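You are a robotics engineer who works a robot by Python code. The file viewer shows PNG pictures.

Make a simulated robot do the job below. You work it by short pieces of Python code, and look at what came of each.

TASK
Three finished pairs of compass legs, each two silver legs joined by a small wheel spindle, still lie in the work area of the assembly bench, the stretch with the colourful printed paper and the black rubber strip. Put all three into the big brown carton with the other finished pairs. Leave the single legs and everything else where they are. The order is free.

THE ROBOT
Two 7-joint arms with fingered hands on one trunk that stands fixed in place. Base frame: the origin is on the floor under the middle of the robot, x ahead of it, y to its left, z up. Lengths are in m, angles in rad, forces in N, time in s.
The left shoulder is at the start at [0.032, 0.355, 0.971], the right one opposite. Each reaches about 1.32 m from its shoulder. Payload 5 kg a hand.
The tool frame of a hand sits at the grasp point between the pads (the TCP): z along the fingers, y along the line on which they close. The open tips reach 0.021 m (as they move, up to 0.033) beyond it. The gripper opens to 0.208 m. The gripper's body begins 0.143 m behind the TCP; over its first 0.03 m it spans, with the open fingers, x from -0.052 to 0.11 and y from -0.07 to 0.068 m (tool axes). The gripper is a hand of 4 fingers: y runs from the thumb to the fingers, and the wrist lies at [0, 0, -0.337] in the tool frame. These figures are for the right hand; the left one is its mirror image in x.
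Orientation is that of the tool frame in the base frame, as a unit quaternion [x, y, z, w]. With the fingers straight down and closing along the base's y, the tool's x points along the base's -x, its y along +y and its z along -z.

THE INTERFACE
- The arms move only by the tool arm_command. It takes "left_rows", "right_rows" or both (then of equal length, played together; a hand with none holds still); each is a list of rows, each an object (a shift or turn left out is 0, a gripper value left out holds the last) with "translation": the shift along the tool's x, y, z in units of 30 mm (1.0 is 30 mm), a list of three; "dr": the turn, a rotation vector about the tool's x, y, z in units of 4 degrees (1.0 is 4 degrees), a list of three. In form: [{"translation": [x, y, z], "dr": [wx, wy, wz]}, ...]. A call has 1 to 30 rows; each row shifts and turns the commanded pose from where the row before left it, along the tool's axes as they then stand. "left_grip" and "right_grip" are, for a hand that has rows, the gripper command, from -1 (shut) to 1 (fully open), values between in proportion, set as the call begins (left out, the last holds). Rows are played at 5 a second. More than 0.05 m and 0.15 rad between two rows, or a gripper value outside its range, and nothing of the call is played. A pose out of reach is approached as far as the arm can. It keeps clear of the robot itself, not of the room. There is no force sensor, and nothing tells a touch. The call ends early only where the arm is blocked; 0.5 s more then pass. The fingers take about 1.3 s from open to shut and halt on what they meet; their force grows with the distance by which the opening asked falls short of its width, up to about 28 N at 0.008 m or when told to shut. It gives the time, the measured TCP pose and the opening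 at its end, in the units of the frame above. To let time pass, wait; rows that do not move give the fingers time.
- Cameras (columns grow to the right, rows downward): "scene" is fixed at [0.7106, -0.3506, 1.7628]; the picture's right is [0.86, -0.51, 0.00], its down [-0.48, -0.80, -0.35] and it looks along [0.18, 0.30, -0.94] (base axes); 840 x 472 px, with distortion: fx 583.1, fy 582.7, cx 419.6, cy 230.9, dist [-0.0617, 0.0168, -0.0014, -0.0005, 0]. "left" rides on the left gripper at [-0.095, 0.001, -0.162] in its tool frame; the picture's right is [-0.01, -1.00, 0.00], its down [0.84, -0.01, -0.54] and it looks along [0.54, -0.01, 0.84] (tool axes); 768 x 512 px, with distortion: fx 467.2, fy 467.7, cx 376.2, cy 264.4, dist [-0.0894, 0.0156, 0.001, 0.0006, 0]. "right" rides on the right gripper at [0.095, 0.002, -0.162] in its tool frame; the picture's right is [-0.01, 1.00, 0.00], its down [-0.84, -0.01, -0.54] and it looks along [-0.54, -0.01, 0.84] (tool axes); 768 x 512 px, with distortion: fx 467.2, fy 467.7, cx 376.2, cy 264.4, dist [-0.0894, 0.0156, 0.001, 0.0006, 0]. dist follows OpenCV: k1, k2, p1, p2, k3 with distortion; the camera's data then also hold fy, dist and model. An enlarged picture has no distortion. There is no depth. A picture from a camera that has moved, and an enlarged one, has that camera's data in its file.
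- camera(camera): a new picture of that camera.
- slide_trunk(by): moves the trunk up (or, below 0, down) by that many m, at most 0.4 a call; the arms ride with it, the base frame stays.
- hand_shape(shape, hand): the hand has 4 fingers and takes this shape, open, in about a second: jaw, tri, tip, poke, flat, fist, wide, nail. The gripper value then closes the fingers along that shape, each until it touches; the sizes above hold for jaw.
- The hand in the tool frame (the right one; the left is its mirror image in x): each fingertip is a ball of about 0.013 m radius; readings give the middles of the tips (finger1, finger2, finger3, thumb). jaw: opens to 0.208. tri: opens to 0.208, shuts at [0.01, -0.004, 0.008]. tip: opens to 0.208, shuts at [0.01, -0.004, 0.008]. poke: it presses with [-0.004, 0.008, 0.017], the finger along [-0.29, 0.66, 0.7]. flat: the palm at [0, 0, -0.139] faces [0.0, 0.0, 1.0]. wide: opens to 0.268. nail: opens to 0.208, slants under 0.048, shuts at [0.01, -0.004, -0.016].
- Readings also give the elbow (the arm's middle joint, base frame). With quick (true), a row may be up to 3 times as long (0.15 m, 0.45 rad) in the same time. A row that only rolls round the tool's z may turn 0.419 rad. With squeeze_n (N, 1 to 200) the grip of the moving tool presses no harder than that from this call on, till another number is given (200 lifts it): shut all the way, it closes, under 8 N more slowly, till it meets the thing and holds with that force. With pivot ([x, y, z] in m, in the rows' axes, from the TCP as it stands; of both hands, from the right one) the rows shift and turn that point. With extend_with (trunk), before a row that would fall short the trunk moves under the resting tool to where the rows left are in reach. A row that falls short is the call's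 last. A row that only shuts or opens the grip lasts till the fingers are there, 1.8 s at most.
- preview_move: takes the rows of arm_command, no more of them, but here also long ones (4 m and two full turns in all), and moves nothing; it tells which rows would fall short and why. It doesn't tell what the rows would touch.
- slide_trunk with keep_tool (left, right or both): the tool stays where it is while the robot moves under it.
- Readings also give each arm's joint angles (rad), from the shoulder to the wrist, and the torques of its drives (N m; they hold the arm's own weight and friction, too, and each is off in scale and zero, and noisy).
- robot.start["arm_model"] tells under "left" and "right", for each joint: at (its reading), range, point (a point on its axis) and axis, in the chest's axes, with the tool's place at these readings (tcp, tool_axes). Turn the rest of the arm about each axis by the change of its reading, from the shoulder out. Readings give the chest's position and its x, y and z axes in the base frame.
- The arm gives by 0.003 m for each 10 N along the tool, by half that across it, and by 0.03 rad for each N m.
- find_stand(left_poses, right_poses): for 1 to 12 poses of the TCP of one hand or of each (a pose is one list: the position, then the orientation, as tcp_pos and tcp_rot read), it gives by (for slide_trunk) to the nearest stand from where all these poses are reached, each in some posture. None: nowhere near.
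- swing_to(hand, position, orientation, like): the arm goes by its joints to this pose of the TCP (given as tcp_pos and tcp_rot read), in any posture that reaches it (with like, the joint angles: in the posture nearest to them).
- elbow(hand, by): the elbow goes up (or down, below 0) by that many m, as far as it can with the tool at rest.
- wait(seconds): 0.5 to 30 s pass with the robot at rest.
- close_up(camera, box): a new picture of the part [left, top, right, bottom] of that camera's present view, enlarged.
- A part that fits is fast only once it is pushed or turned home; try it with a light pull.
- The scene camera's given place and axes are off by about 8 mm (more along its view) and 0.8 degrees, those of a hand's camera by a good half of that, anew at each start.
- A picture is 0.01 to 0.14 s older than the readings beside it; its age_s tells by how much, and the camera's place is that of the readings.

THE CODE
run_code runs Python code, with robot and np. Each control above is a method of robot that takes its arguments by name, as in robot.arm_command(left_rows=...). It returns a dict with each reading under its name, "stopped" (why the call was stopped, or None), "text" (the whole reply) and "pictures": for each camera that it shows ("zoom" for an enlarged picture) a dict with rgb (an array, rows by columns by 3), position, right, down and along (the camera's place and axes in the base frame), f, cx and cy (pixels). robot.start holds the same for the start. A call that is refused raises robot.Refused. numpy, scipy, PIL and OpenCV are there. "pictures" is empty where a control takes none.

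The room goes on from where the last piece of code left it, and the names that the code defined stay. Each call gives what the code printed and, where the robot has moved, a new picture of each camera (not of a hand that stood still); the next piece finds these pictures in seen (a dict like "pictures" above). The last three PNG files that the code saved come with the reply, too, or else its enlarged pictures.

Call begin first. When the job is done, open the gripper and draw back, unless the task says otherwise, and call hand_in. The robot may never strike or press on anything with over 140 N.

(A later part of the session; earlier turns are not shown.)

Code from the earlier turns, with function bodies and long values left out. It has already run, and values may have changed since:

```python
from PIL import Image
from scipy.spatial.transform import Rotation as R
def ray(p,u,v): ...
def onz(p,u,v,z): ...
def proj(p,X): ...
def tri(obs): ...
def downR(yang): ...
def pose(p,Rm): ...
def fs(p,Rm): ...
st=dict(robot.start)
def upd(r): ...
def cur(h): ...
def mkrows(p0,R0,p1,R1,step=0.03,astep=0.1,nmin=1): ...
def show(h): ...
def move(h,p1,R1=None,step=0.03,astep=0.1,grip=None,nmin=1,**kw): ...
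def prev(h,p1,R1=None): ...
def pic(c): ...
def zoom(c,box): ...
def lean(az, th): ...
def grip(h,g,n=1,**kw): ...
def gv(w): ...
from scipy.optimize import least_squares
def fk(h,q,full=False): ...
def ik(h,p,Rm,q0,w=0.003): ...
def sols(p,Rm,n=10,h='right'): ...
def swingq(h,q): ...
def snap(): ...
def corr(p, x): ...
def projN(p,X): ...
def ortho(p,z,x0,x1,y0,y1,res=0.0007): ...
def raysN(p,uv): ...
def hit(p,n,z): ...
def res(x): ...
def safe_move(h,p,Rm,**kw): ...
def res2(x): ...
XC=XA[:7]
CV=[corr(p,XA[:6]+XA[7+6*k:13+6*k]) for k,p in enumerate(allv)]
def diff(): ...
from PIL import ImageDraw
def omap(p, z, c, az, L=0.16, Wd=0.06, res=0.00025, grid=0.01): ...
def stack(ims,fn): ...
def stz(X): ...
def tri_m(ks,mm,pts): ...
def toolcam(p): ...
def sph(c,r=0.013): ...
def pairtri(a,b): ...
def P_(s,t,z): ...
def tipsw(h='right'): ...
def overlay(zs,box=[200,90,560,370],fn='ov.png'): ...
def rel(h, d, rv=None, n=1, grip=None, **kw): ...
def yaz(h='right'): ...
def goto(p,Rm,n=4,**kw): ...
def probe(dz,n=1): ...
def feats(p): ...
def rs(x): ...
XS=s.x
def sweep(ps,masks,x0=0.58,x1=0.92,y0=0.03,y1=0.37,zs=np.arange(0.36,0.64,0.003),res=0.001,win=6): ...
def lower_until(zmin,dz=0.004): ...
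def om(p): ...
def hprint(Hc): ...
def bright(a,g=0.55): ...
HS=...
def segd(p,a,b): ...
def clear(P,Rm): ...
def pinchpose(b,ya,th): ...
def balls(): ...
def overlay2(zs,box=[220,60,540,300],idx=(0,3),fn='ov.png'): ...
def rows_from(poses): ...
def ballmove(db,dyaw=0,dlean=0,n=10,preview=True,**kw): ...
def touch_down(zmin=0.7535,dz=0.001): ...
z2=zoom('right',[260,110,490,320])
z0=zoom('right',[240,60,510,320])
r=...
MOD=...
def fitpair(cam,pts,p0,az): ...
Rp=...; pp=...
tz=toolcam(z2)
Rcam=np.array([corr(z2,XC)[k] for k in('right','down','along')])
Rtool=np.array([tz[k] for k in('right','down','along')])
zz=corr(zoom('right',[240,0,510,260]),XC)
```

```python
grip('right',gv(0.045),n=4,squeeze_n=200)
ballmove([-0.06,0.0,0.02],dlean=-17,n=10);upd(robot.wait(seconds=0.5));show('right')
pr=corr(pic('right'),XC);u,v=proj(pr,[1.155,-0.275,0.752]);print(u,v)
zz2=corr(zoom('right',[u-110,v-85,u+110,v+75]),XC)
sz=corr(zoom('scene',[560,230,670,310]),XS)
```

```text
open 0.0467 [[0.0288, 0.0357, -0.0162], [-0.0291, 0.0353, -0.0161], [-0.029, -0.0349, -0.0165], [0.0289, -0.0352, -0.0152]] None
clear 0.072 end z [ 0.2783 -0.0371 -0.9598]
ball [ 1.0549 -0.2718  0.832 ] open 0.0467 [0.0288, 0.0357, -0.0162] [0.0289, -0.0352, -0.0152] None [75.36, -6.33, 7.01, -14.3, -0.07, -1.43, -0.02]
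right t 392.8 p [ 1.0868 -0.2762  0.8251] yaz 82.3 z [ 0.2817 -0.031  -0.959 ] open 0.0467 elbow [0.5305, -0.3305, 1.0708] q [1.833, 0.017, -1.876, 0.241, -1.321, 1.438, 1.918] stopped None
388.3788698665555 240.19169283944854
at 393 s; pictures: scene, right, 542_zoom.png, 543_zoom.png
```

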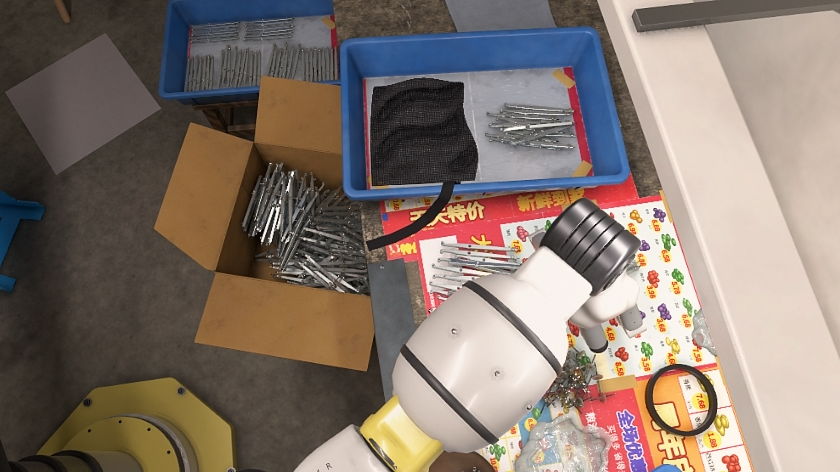

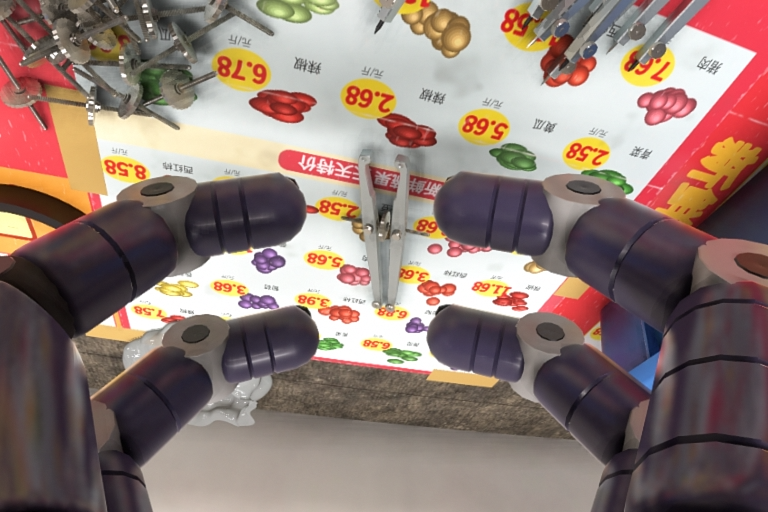

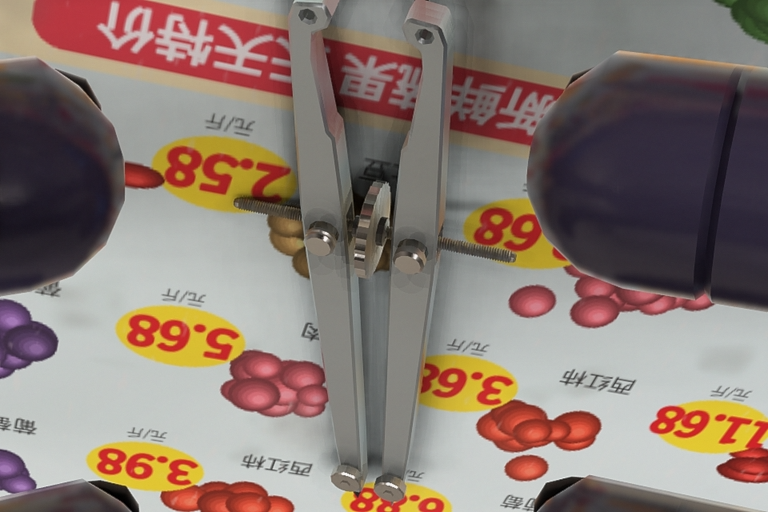

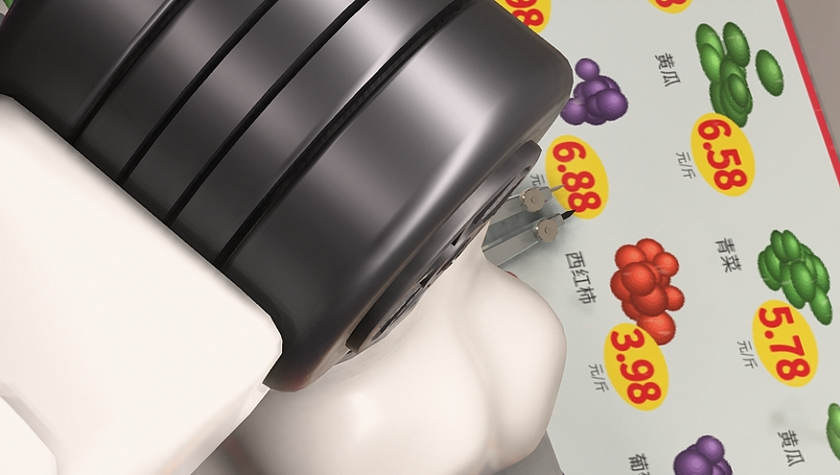

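```python
MOD.update({'sL':(0,0.0274,0),'sR':(0,-0.0274,0),'pL':(0,0.00875,0.0060),'pR':(0,-0.00875,0.0060),'hL':(0.0505,0.0097,0.0027),'hR':(0.0505,-0.0097,0.0027)})
o1={'sL':(262,229),'sR':(481,277),'pL':(329,265),'pR':(398,281),'hL':(304,76),'hR':(405,96),'kL':(357,424),'kR':(389,432)}
o2={'sL':(235,203),'sR':(516,258),'pL':(318,243),'pR':(409,261),'hL':(307,16),'hR':(424,36),'kL':(346,479),'kR':(389,489)}
fitpair(zz,o1,[1.145,-0.275,0.752],-8);ppC,RpC=fitpair(zz2,o2,[1.145,-0.275,0.752],-8)
X={k:tri([(zz,*o1[k]),(zz2,*o2[k])])[0] for k in o1};c=(X['sL']+X['sR'])/2
for k in X:print(k,X[k],RpC.inv().apply(X[k]-c))
def ballsin(z,pts,tips,p0,az):
    cz=corr(z,XC);pp,Rp=fitpair(cz,pts,p0,az);tz=toolcam(z)
    Rcam=np.array([cz[k] for k in('right','down','along')]);Rtool=np.array([tz[k] for k in('right','down','along')])
    for b in tips:
        w=cz['position']+Rcam.T@(Rtool@(np.array(b)-tz['position']));print('ball in pair frame',Rp.inv().apply(w-pp))
ballsin(z2,{'pL':(319,313),'pR':(425,315),'hL':(279,151),'hR':(434,153),'kL':(364,436),'kR':(408,437)},([0.029,0.0237,-0.0157],[0.029,-0.0252,-0.0157]),[1.145,-0.275,0.758],-8)
```

```text
spindle [ 1.1424 -0.2762  0.751 ] tip az -7.1 pitch 3.3 roll(L up) -16.3 rms 0.9
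spindle [ 1.1402 -0.2755  0.7543] tip az -6.9 pitch 3.9 roll(L up) -16.5 rms 0.9
sL [ 1.1417 -0.3028  0.7411] [0.0017 0.0277 0.0014]
sR [ 1.1523 -0.2499  0.7539] [-0.0017 -0.0277 -0.0014]
pL [ 1.1458 -0.2868  0.7508] [0.0001 0.0092 0.0061]
pR [ 1.1467 -0.2698  0.7572] [ 0.0017 -0.009   0.0073]
hL [ 1.092  -0.2802  0.7528] [0.0544 0.0095 0.0044]
hR [ 1.0955 -0.2615  0.7572] [ 0.0535 -0.0099  0.0033]
kL [ 1.222  -0.2929  0.7506] [-0.076   0.0048  0.0101]
kR [ 1.2242 -0.2831  0.753 ] [-0.0769 -0.0055  0.0096]
spindle [ 1.1477 -0.2744  0.7562] tip az -6.7 pitch 7.5 roll(L up) -2.3 rms 0.8
ball in pair frame [ 0.0259 -0.0248  0.0032]
ball in pair frame [0.0269 0.024  0.0049]
at 393 s; pictures: none, as the robot has not moved
```

```python
pc_raw=dict(zz2)
grip('right',gv(0.003),n=5)
uC=np.array([np.cos(np.radians(-7)),np.sin(np.radians(-7)),0]);spC=np.array([1.1440,-0.2761,0])
def thl(): return np.degrees(np.arccos(-cur('right')[1].as_matrix()[2,2]))
ballmove(np.array([1.10,-0.272,0.82])-balls(),dyaw=83-yaz(),dlean=43-thl(),n=12)
bP=spC+0.024*uC
ballmove(bP+[0,0,0.780]-balls(),n=10);upd(robot.wait(seconds=0.5))
z0=zoom('right',[260,60,490,270])
ballmove(bP+[0,0,0.7685]-balls(),n=8);upd(robot.wait(seconds=0.5))
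z1=zoom('right',[260,60,490,270])
```

```text
open 0.0 [[0.029, 0.0087, -0.0172], [-0.0283, 0.0097, -0.0154], [-0.0285, -0.0089, -0.0161], [0.0291, -0.01, -0.0167]] None
clear 0.088 end z [ 0.6775 -0.0778 -0.7314]
ball [ 1.1018 -0.2726  0.8204] open 0.0 [0.029, 0.0087, -0.0172] [0.0291, -0.01, -0.0167] None [72.06, -6.34, 22.5, -17.95, -1.58, -1.77, 0.27]
clear 0.049 end z [ 0.6736 -0.0883 -0.7338]
ball [ 1.1673 -0.2768  0.7806] open 0.0 [0.029, 0.0087, -0.0172] [0.0291, -0.01, -0.0167] None [77.4, -4.7, 16.21, -16.93, -1.15, -2.41, 0.09]
clear 0.043 end z [ 0.6724 -0.0875 -0.735 ]
ball [ 1.1684 -0.2802  0.7662] open 0.0 [0.029, 0.0087, -0.0172] [0.0291, -0.01, -0.0167] None [78.16, -4.29, 16.14, -16.19, -1.33, -2.5, 0.27]
at 404 s; pictures: scene, right, 551_zoom.png, 555_zoom.png
```

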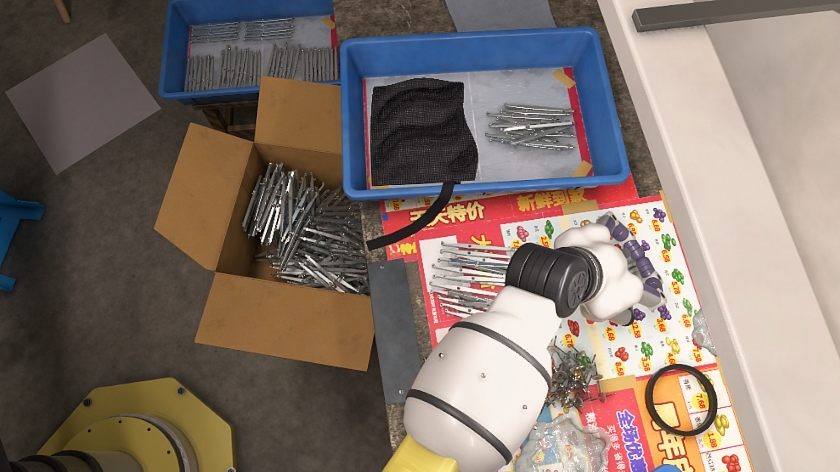

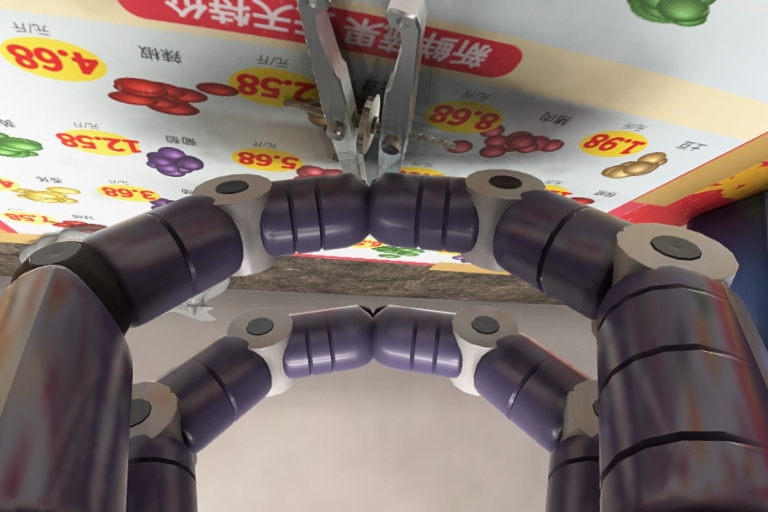

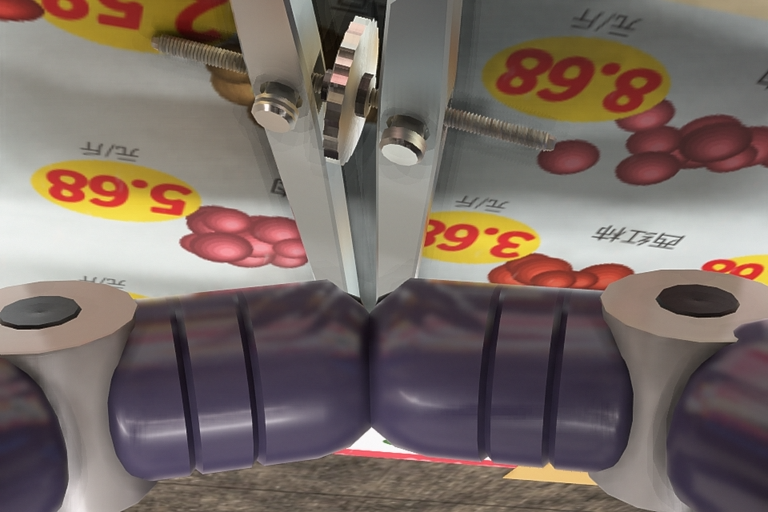

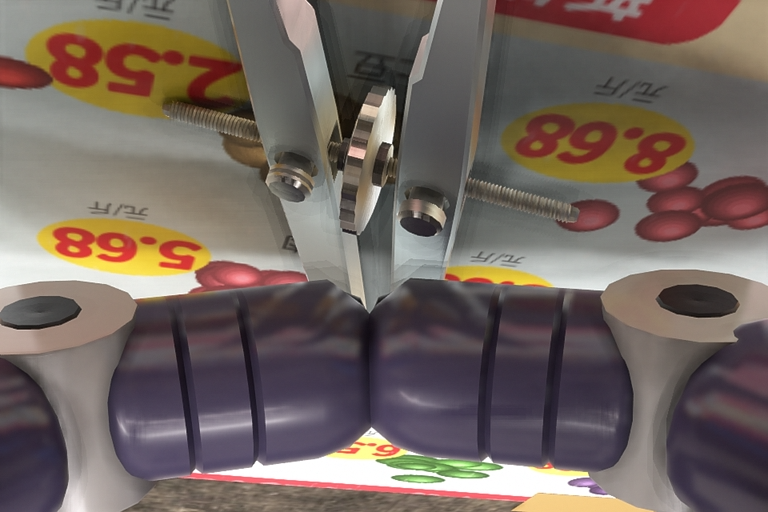

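```python
ims=[]
for i in range(3):
    r=rel('right',[0,0,-0.001]);print(balls());ims.append(Image.fromarray(zoom('right',[260,70,490,190])['rgb']).resize((576,384)))
stack(ims,'press.png')
```

```text
tcp [ 1.2006 -0.284   0.7753] stz [ 0.0621 -0.4252  0.7753] z [ 0.6724 -0.0875 -0.735 ] open 0.0 tq [77.54, -4.71, 16.1, -16.43, -1.35, -2.39, 0.26]
[ 1.1689 -0.2799  0.7672]
tcp [ 1.1996 -0.2844  0.7741] stz [ 0.0613 -0.4244  0.7741] z [ 0.6724 -0.0875 -0.735 ] open 0.0 tq [77.47, -4.73, 15.83, -16.57, -1.35, -2.44, 0.25]
[ 1.1679 -0.2803  0.766 ]
tcp [ 1.2001 -0.2834  0.7726] stz [ 0.0624 -0.4245  0.7726] z [ 0.6724 -0.0875 -0.735 ] open 0.0 tq [77.55, -4.24, 16.1, -16.41, -1.33, -2.42, 0.27]
[ 1.1684 -0.2793  0.7645]
at 406 s; pictures: scene, right, press.png
```

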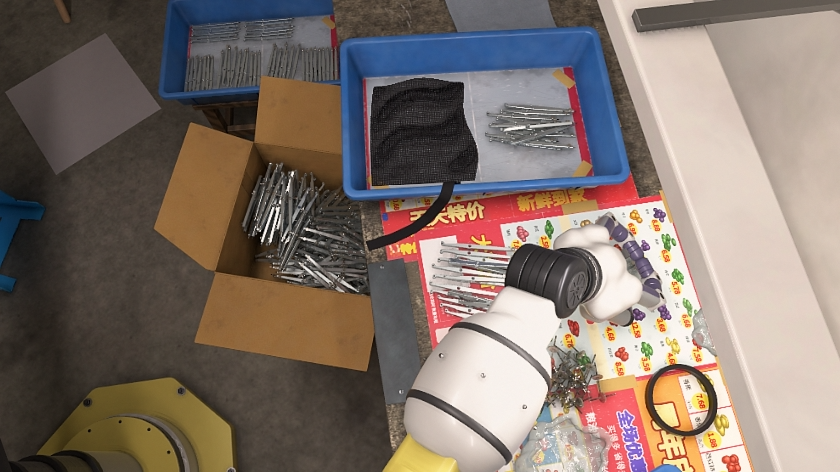

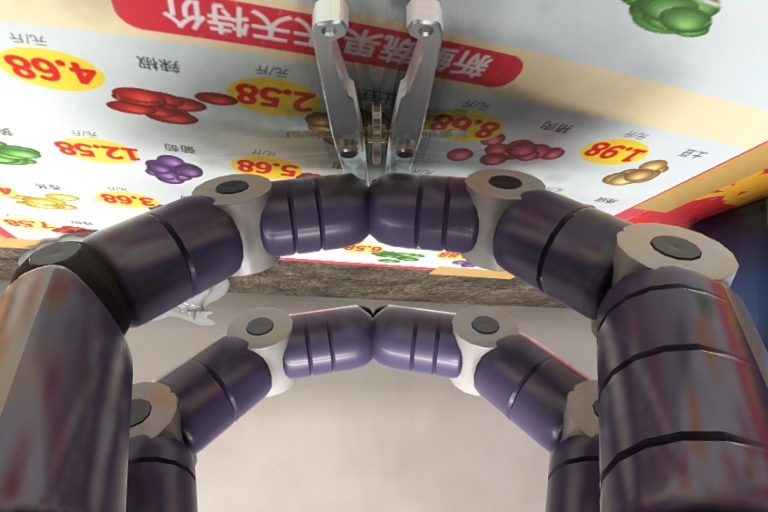

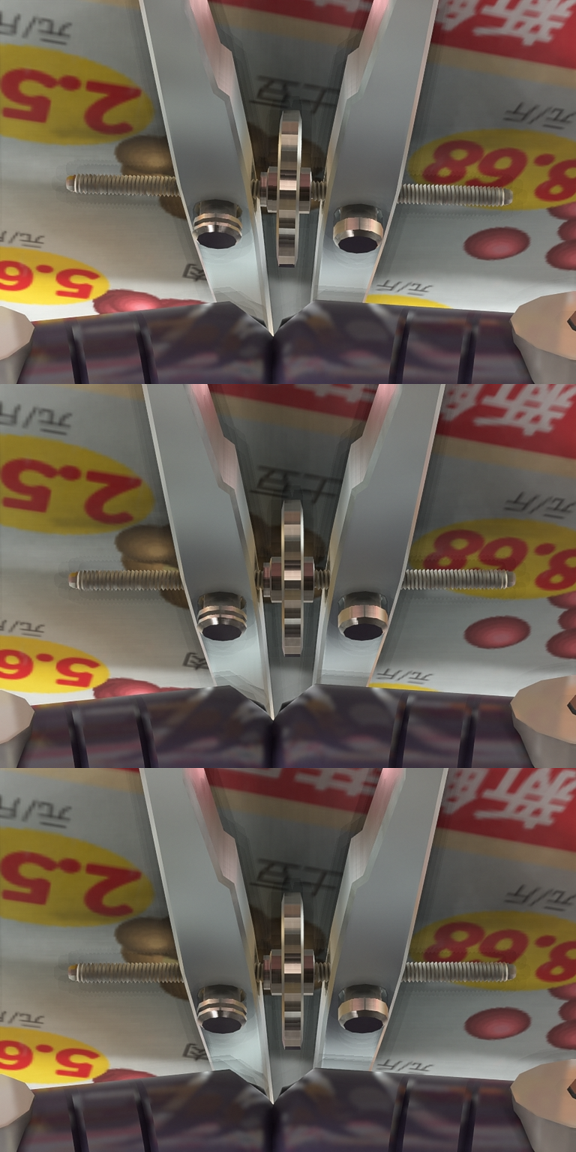

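```python
ballmove([0,0,0.015],n=4)
ballmove(np.array([1.095,-0.270,0.795])-balls(),dlean=46-thl(),n=8)
grip('right',gv(0.040),n=6);upd(robot.wait(seconds=0.5))
pc=corr(zoom('right',[240,40,510,260]),XC)
cC=[1.16,-0.275]
mC=omap(pc,0.7507,cC,-7,L=0.10,Wd=0.04,res=0.0002);mC[0].save('c.png');Image.fromarray(pc['rgb']).save('pc.png');show('right')
```

```text
clear 0.042 end z [ 0.6724 -0.0875 -0.735 ]
ball [ 1.1678 -0.2796  0.7799] open 0.0 [0.029, 0.0087, -0.0172] [0.0291, -0.01, -0.0167] None [77.39, -3.95, 16.48, -16.6, -1.27, -2.48, 0.26]
clear 0.049 end z [ 0.7137 -0.09   -0.6947]
ball [ 1.0958 -0.2696  0.7943] open 0.0 [0.029, 0.0087, -0.0172] [0.0291, -0.01, -0.0167] None [70.77, -6.06, 23.89, -18.51, -1.96, -1.48, 0.28]
open 0.0384 [[0.0293, 0.032, -0.016], [-0.0288, 0.0327, -0.0158], [-0.0285, -0.0332, -0.0162], [0.0283, -0.0338, -0.0154]] None
right t 411.4 p [ 1.1269 -0.2738  0.8046] yaz 83.0 z [ 0.7127 -0.0848 -0.6963] open 0.0384 elbow [0.4999, -0.4979, 1.1257] q [1.979, 0.344, -2.133, 1.148, -1.801, 0.848, 2.702] stopped None
at 411 s; pictures: scene, right, c.png, pc.png
```

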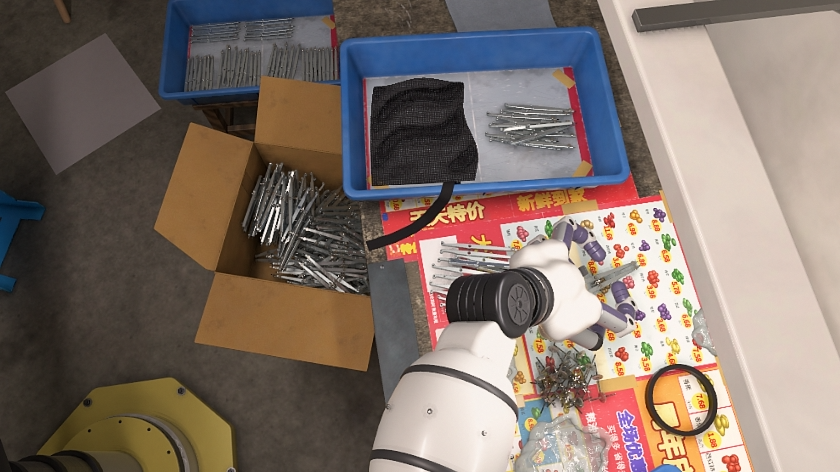

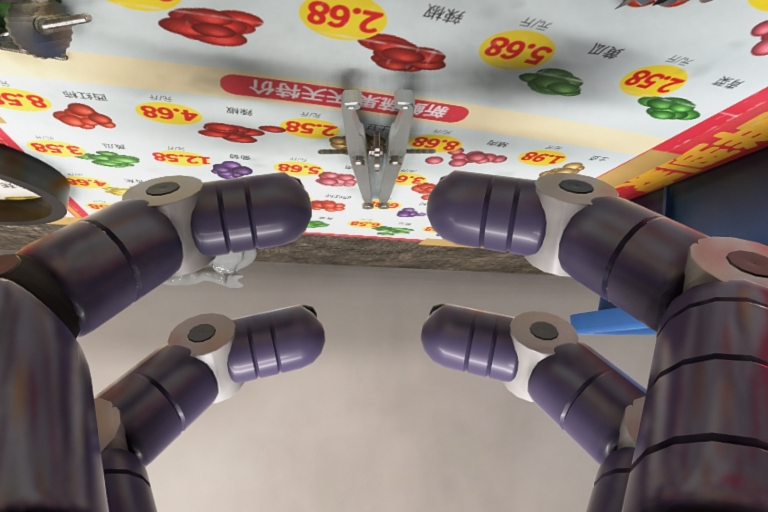

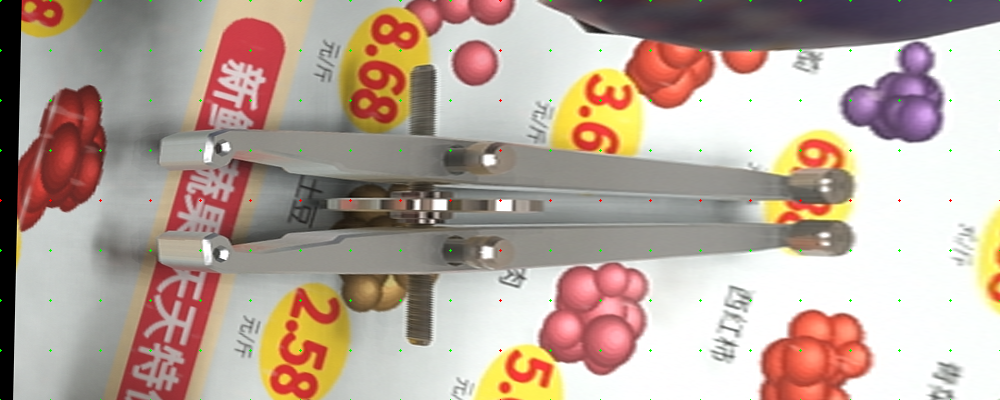

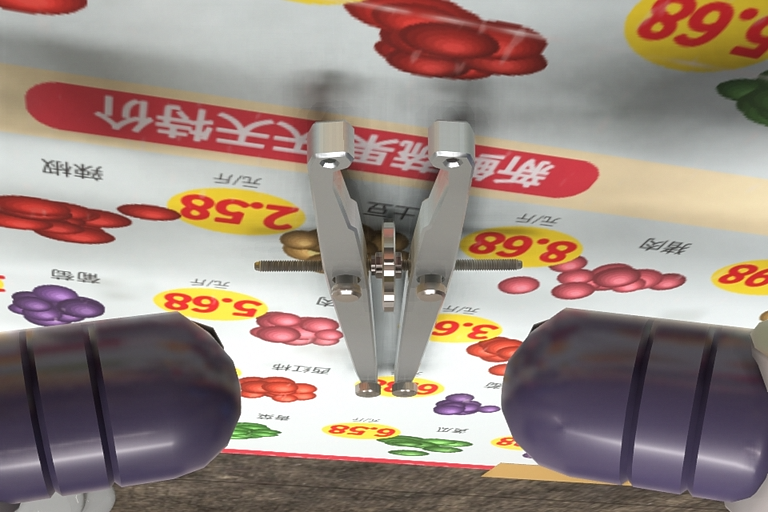

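```python
mk=np.ones((512,768),np.float32);mk[150:,:160]=0;mk[150:,590:]=0
ids=[2,3,4,9]
H,Q=sweep([CV[k] for k in ids],[mk]*len(ids),x0=0.88,x1=1.10,y0=-0.42,y1=-0.16,zs=np.arange(0.737,0.80,0.002),res=0.0007,win=3)
Hq=np.where(Q>0.55,H,np.nan)
print('x:    ',' '.join('%5.2f'%(0.88+0.02*i) for i in range(1,11)))
for j in range(1,13):
    o=[]
    for i in range(1,11):
        a=Hq[int(j*28.57)-14:int(j*28.57)+14,int(i*28.57)-14:int(i*28.57)+14]
        o.append('%5.0f'%(1000*np.nanpercentile(a,93)) if np.isfinite(a).sum()>30 else '    .')
    print('%6.2f'%(-0.16-0.02*j),' '.join(o))
sz=corr(zoom('scene',[580,235,670,305]),XS)
m=omap(sz,0.751,cC,-7,L=0.10,Wd=0.04,res=0.0002);m[0].save('c.png')
P,Rm=pinchpose([1.103,-0.269,0.7546],82,46)
for c,r in HS:
    w=P+Rm.apply(c)
    if w[2]-r<0.80:print(c,np.round(w,3),'low %.3f'%(w[2]-r))
```

```text
x:      0.90  0.92  0.94  0.96  0.98  1.00  1.02  1.04  1.06  1.08
 -0.18   749   755   757   753   755   759   759   761   755   747
 -0.20   749   747   757   759   749   747   759   759   747   743
 -0.22     .   749   749   757   763   745   743   743     .   743
 -0.24   779   779   749   749   753   763   745   743   743   745
 -0.26   743   779   743   747   747   743   765     .   743   743
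 -0.28   745   771     .   745   745   743   743     .   743   743
 -0.30   745   775     .   745   743   743   743   743   743   743
 -0.32   779   777   759   743   745   757   747   743   743   743
 -0.34   783   777   745   743   759   749   757   757   743   746
 -0.36     .   745   753   761   765   761   757   759   755     .
 -0.38   743   743   763   763   769   771   761   759   747     .
 -0.40   743   745   747   771   771   769   759   761   757   743
(0.029, 0.068, -0.032) [ 1.101 -0.2    0.766] low 0.745
(0.029, 0.08, -0.057) [ 1.085 -0.186  0.783] low 0.765
(0.029, 0.092, -0.081) [ 1.069 -0.171  0.8  ] low 0.775
(0.029, -0.068, -0.032) [ 1.082 -0.335  0.766] low 0.745
(0.029, -0.08, -0.057) [ 1.062 -0.344  0.783] low 0.765
(0.029, -0.092, -0.081) [ 1.044 -0.354  0.8  ] low 0.775
(-0.029, 0.068, -0.032) [ 1.141 -0.206  0.808] low 0.787
(-0.029, -0.068, -0.032) [ 1.122 -0.34   0.808] low 0.787
(0.095, 0, -0.17) [ 0.948 -0.247  0.814] low 0.779
at 411 s; pictures: c.png
```

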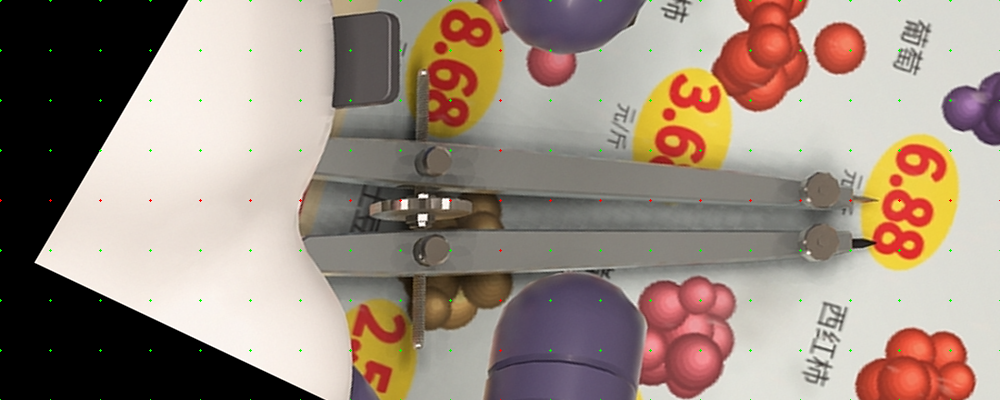

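```python
uC=np.array([np.cos(np.radians(-7.7)),np.sin(np.radians(-7.7)),0]);spC=np.array([1.1441,-0.2746,0])
bC=spC-0.040*uC
ballmove(bC+[0,0,0.772]-balls(),dyaw=82.3-yaz(),n=8);upd(robot.wait(seconds=0.5))
ballmove(bC+[0,0,0.759]-balls(),n=5);upd(robot.wait(seconds=0.5))
def touch_down(zmin=0.7525,dz=0.0008):
    T=[]
    for i in range(12):
        r=rel('right',[0,0,-dz]);b=balls();t=np.array(r['right_joint torques']);print('   ball',b)
        if b[2]<zmin:break
        if len(T)>1:
            dt=t-np.mean(T,0)
            if dt[0]<-1.8 and dt[4]+dt[5]>0.25 or dt[4]+dt[5]>0.55:break
        T.append(t)
touch_down()
z0=zoom('right',[260,110,490,320])
```

```text
clear 0.067 end z [ 0.7117 -0.0935 -0.6963]
ball [ 1.1042 -0.2693  0.7724] open 0.0384 [0.0293, 0.032, -0.016] [0.0283, -0.0338, -0.0154] None [71.21, -6.04, 22.86, -17.58, -1.71, -1.35, 0.19]
clear 0.063 end z [ 0.7118 -0.0923 -0.6963]
ball [ 1.105  -0.2703  0.7593] open 0.0384 [0.0293, 0.032, -0.016] [0.0283, -0.0338, -0.0154] None [72.4, -6.6, 23.61, -17.11, -1.78, -1.54, 0.28]
tcp [ 1.1363 -0.2725  0.7683] stz [ 0.0475 -0.3615  0.7683] z [ 0.7117 -0.0931 -0.6963] open 0.0384 tq [72.31, -5.75, 22.76, -17.3, -1.82, -1.49, 0.27]
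   ball [ 1.1051 -0.2682  0.7584]
tcp [ 1.1363 -0.2725  0.7684] stz [ 0.0475 -0.3615  0.7684] z [ 0.7137 -0.0917 -0.6944] open 0.0384 tq [72.1, -5.7, 22.81, -17.28, -1.79, -1.35, 0.24]
   ball [ 1.1051 -0.2684  0.7584]
tcp [ 1.1364 -0.2736  0.7658] stz [ 0.0465 -0.362   0.7658] z [ 0.7137 -0.0917 -0.6944] open 0.0384 tq [71.44, -5.97, 23.36, -17.35, -1.79, -1.54, 0.28]
   ball [ 1.1052 -0.2695  0.7558]
tcp [ 1.1364 -0.2735  0.7659] stz [ 0.0466 -0.362   0.7659] z [ 0.7137 -0.0917 -0.6944] open 0.0384 tq [71.86, -5.73, 23.05, -17.15, -1.81, -1.3, 0.25]
   ball [ 1.1052 -0.2694  0.7559]
tcp [ 1.1357 -0.2737  0.7649] stz [ 0.0462 -0.3614  0.7649] z [ 0.7119 -0.0916 -0.6963] open 0.0384 tq [71.8, -5.82, 22.6, -17.54, -1.93, -1.45, 0.26]
   ball [ 1.1045 -0.2696  0.755 ]
tcp [ 1.1357 -0.272   0.7645] stz [ 0.0477 -0.3607  0.7645] z [ 0.7137 -0.0917 -0.6944] open 0.0386 tq [71.75, -6.13, 22.14, -16.84, -1.62, -1.32, 0.21]
   ball [ 1.1045 -0.2679  0.7545]
tcp [ 1.1356 -0.2719  0.7641] stz [ 0.0478 -0.3606  0.7641] z [ 0.7121 -0.0897 -0.6963] open 0.0402 tq [69.23, -5.92, 21.97, -16.53, -1.32, -1.23, 0.23]
   ball [ 1.1044 -0.2678  0.7542]
at 419 s; pictures: scene, right, 586_zoom.png
```

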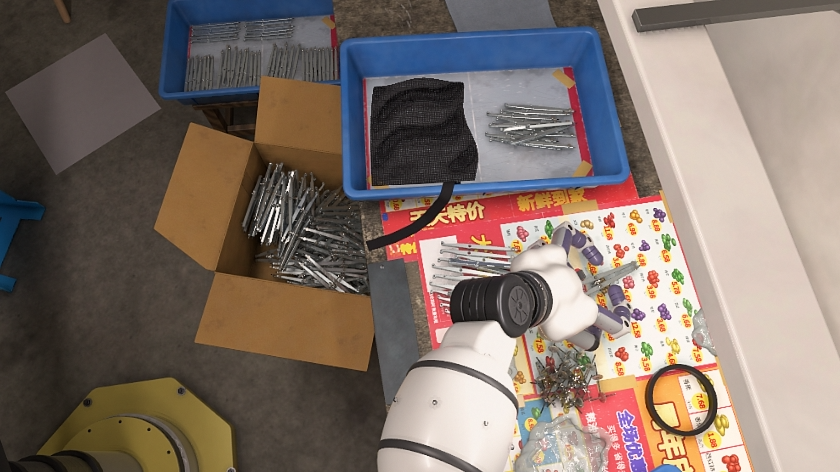

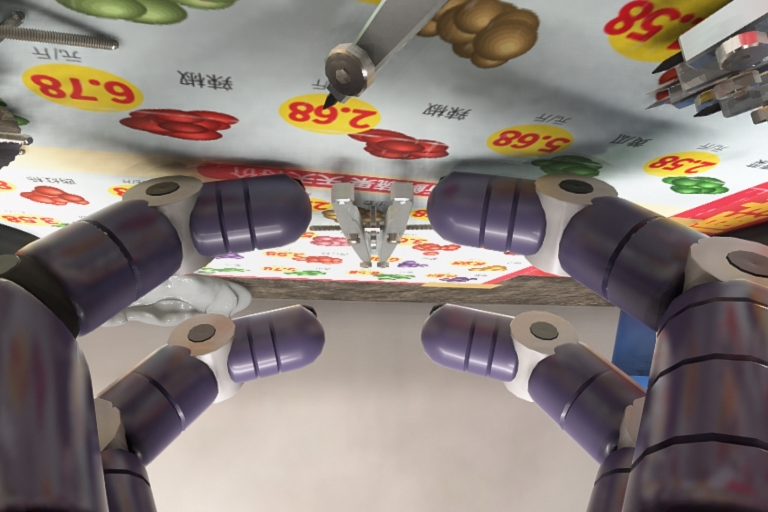

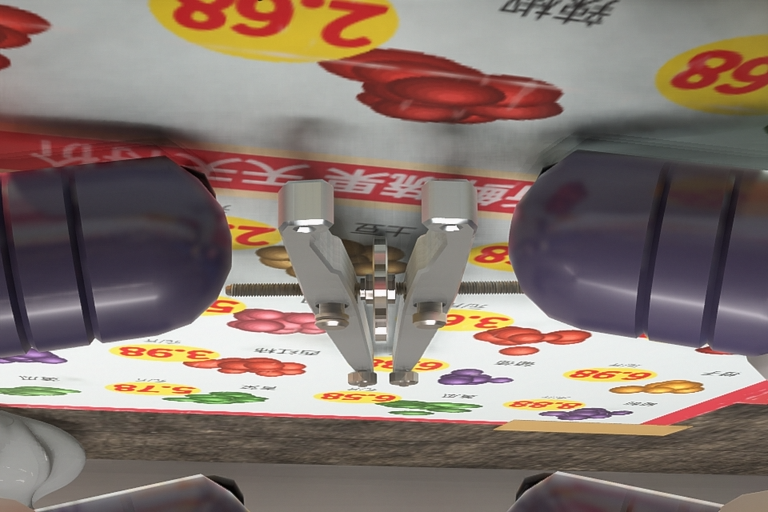

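```python
P,Rm=cur('right');ty=Rm.as_matrix()[:,1]
rel('right',[0,0,0.0025],n=2)
rel('right',-0.005*uC+0.001*ty,n=3)
rel('right',[0,0,-0.002],n=2);upd(robot.wait(seconds=0.5));print(balls())
r=grip('right',gv(0.028),n=3,squeeze_n=8)
r=grip('right',-1,n=1,squeeze_n=8);r=upd(robot.wait(seconds=1.0));print(r['right_opening'],r['right_fingertips'],r['right_joint torques'])
def tipzoom(fn='tz.png',box=[290,140,460,280]):
    z=zoom('right',box);tz=toolcam(z);im=Image.fromarray(z['rgb']);d=ImageDraw.Draw(im)
    for c in (st['right_fingertips'][0],st['right_fingertips'][3]):
        c=np.array(c);u,v=projN(tz,sph(c));d.line(list(zip(u,v)),fill=(0,255,0))
        u,v=projN(tz,c-np.sign(c[1])*np.array([0,0.012,0]));d.line([u-6,v,u+6,v],fill=(255,0,0),width=2)
    im.save(fn);return z,im
zt,im0=tipzoom()
```

```text
tcp [ 1.1355 -0.2719  0.7647] stz [ 0.0478 -0.3605  0.7647] z [ 0.7115 -0.0949 -0.6963] open 0.0398 tq [72.41, -6.0, 22.32, -17.21, -1.91, -1.5, 0.25]
tcp [ 1.133  -0.2723  0.7658] stz [ 0.0464 -0.3584  0.7658] z [ 0.7162 -0.0926 -0.6918] open 0.0401 tq [70.69, -5.71, 23.55, -17.86, -1.82, -1.47, 0.3]
tcp [ 1.1321 -0.2722  0.764 ] stz [ 0.0461 -0.3575  0.764 ] z [ 0.7136 -0.0925 -0.6944] open 0.0401 tq [70.02, -5.29, 22.41, -16.86, -1.66, -1.32, 0.31]
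[ 1.1009 -0.2677  0.7538]
open 0.0253 [[0.0291, 0.0244, -0.0159], [-0.0295, 0.0232, -0.0171], [-0.0292, -0.0227, -0.017], [0.0292, -0.0251, -0.0154]] None
open 0.0227 [[0.0291, 0.0244, -0.0159], [-0.0293, 0.0205, -0.0173], [-0.029, -0.0206, -0.0172], [0.0292, -0.0251, -0.0154]] None
0.0214 [[0.0289, 0.0237, -0.0163], [-0.0293, 0.0184, -0.018], [-0.0295, -0.018, -0.0181], [0.0292, -0.0251, -0.0154]] [69.79, -6.36, 23.04, -16.61, -1.72, -1.46, 0.37]
at 425 s; pictures: scene, right, tz.png
```

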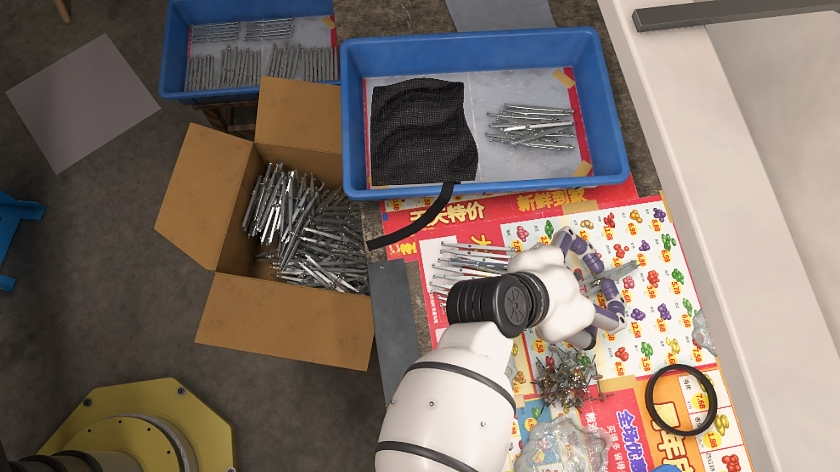

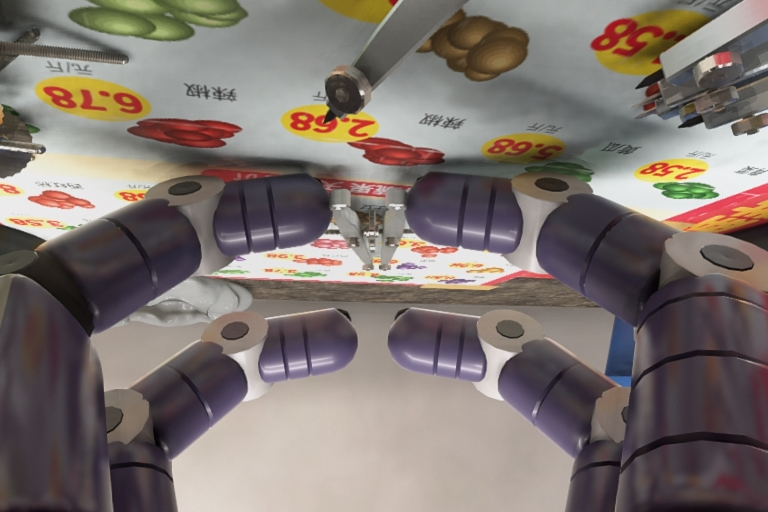

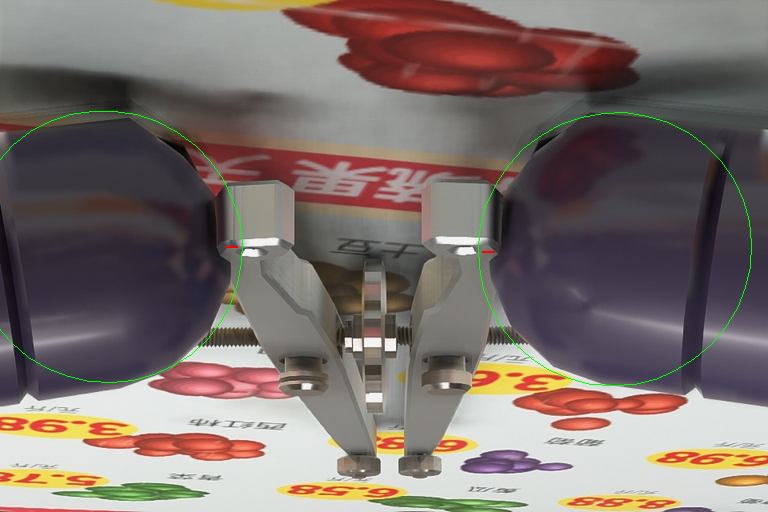

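```python
ims=[im0]
ballmove([0,0,0.0227],dlean=-10,n=10);r=upd(robot.wait(seconds=0.5));z,im=tipzoom();ims.append(im)
if r['right_fingertips'][0][1]-r['right_fingertips'][3][1]>0.046:
    ballmove(-0.012*uC+np.array([0,-0.003,0.0217]),dlean=-10,n=10);r=upd(robot.wait(seconds=0.5));z,im=tipzoom();ims.append(im)
stack(ims[1:],'tz.png');print(r['right_fingertips'])
```

```text
clear 0.062 end z [ 0.5813 -0.0739 -0.8103]
ball [ 1.0997 -0.266   0.7755] open 0.0213 [0.0291, 0.0246, -0.0162] [0.029, -0.0264, -0.0149] None [75.12, -5.24, 20.89, -16.09, -1.34, -1.99, 0.25]
clear 0.062 end z [ 0.4321 -0.0577 -0.9   ]
ball [ 1.0872 -0.2673  0.7968] open 0.0214 [0.0291, 0.0246, -0.0162] [0.029, -0.0264, -0.0149] None [76.12, -4.5, 15.41, -14.86, -0.7, -1.76, 0.33]
[[0.0291, 0.0246, -0.0162], [-0.0287, 0.0199, -0.0167], [-0.0286, -0.0213, -0.0172], [0.029, -0.0264, -0.0149]]
at 431 s; pictures: scene, right, tz.png
```

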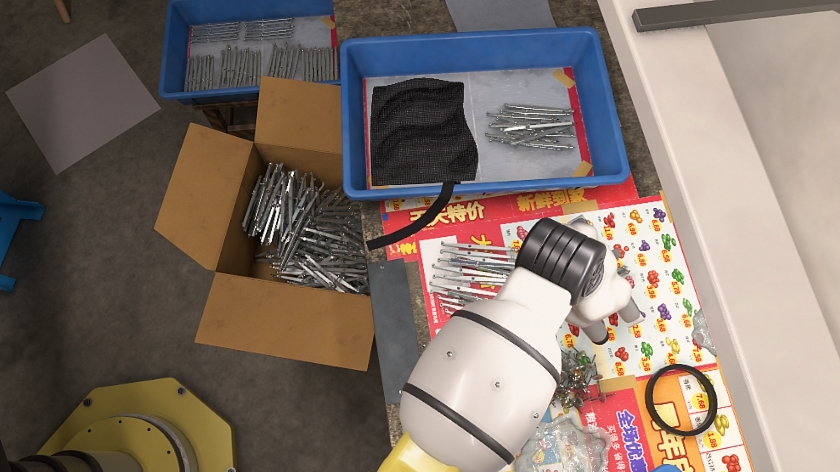

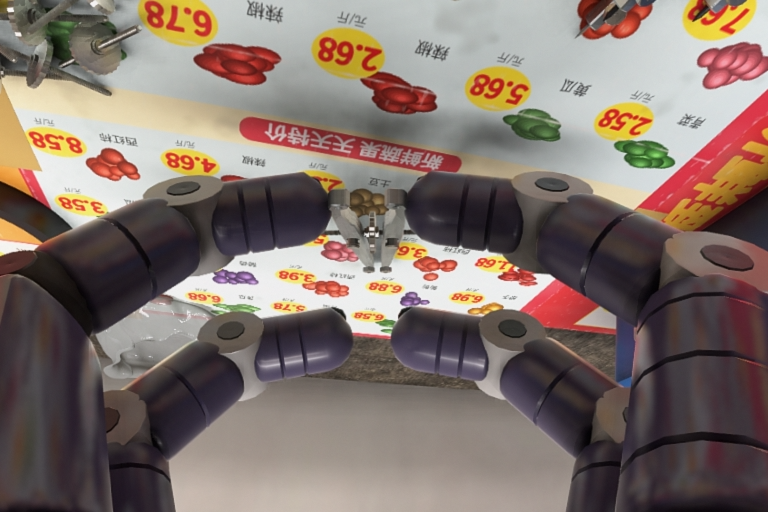

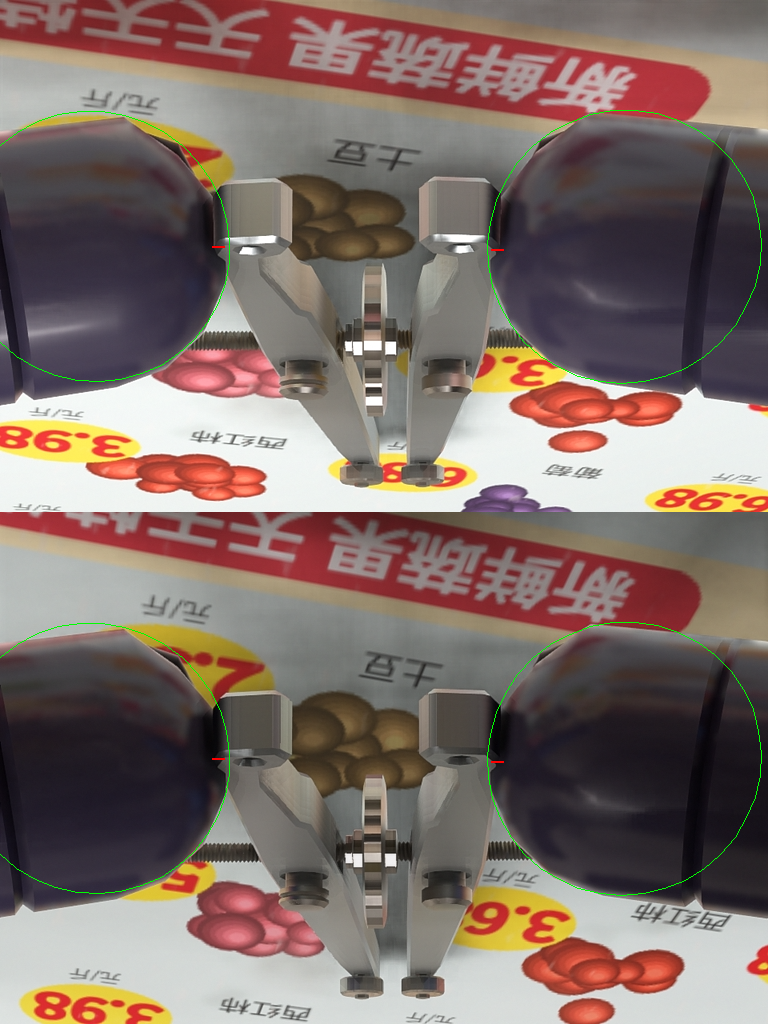

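```python
def held(r): return r['right_fingertips'][0][1]-r['right_fingertips'][3][1]>0.046
ims=[]
r=ballmove([-0.048,-0.004,0.0200],dlean=-10,dyaw=3,n=14);r=upd(robot.wait(seconds=0.5));z,im=tipzoom();ims.append(im)
if held(r):
    r=ballmove([-0.055,-0.004,0.0177],dlean=-10,dyaw=2,n=14);r=upd(robot.wait(seconds=0.5));z,im=tipzoom();ims.append(im)
stack(ims,'tz.png');print(r['right_fingertips']);show('right')
```

```text
clear 0.073 end z [ 0.2721 -0.0205 -0.9621]
ball [ 1.0397 -0.2731  0.8165] open 0.0214 [0.0291, 0.0246, -0.0162] [0.029, -0.0264, -0.0149] None [75.23, -5.51, 13.55, -13.06, -0.03, -1.05, 0.29]
clear 0.099 end z [ 0.1064 -0.0015 -0.9943]
ball [ 0.9855 -0.2765  0.8363] open 0.0218 [0.0291, 0.0246, -0.0162] [0.029, -0.0264, -0.0149] None [73.59, -4.88, 12.02, -11.86, 0.16, -0.39, 0.26]
[[0.0291, 0.0246, -0.0162], [-0.0287, 0.0199, -0.0167], [-0.0293, -0.0217, -0.0168], [0.029, -0.0264, -0.0149]]
right t 438.3 p [ 1.016  -0.2792  0.8232] yaz 87.1 z [ 0.1059 -0.0007 -0.9944] open 0.0219 elbow [0.5297, -0.395, 1.0961] q [1.876, 0.147, -1.857, 0.492, -1.271, 1.581, 1.948] stopped None
at 438 s; pictures: scene, right, tz.png
```

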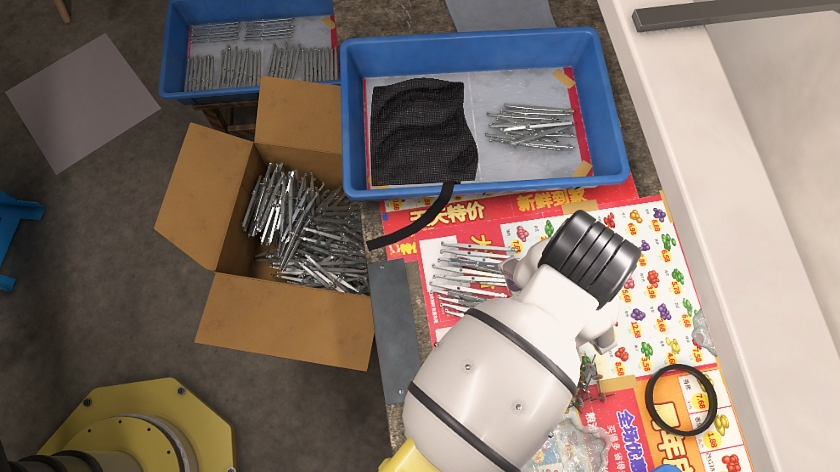

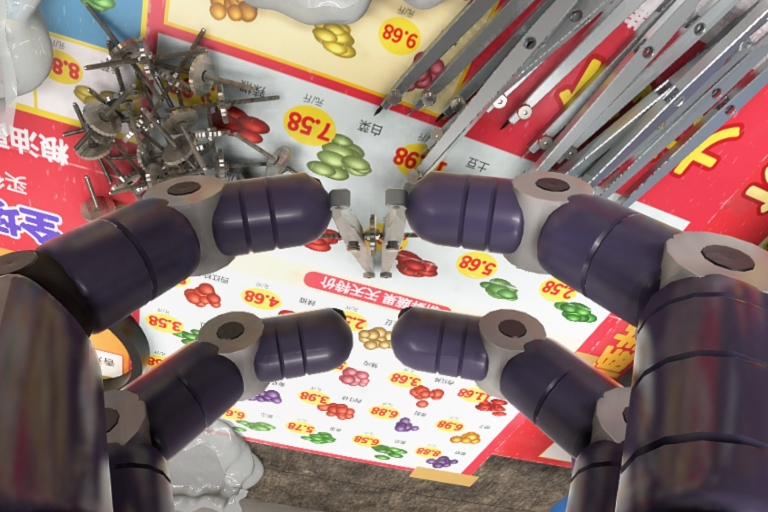

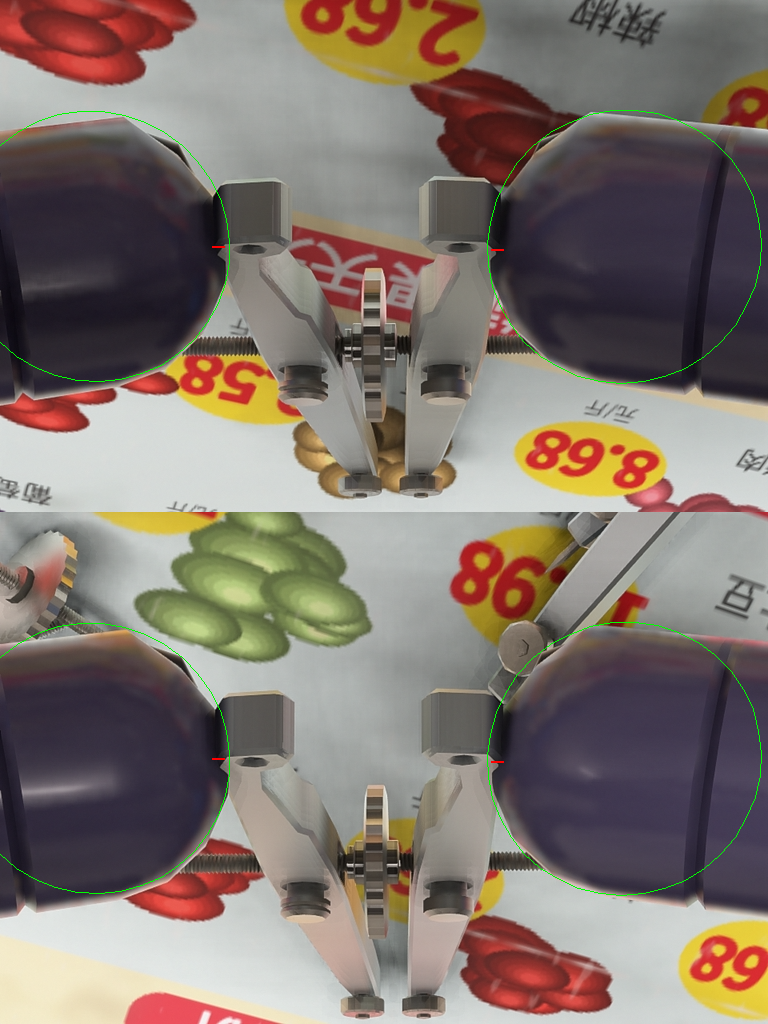

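```python
ims=[]
r=grip('right',-1,n=3,squeeze_n=16);r=upd(robot.wait(seconds=1.0));z,im=tipzoom();ims.append(im)
if held(r):
    r=ballmove([0,-0.002,0.007],n=5);r=upd(robot.wait(seconds=1.0));z,im=tipzoom();ims.append(im)
stack(ims,'tz.png');print(r['right_fingertips'])
```

```text
open 0.02 [[0.0289, 0.0242, -0.0147], [-0.0292, 0.0168, -0.0176], [-0.0286, -0.0169, -0.0178], [0.0285, -0.0256, -0.015]] None
clear 0.126 end z [ 0.1059 -0.0007 -0.9944]
ball [ 0.986  -0.2775  0.8429] open 0.0195 [0.0289, 0.0242, -0.0147] [0.0285, -0.0256, -0.015] None [74.85, -5.31, 12.51, -12.06, 0.3, -0.38, 0.37]
[[0.0289, 0.0242, -0.0147], [-0.0289, 0.0162, -0.0187], [-0.0291, -0.0166, -0.019], [0.0285, -0.0256, -0.015]]
at 442 s; pictures: scene, right, tz.png
```

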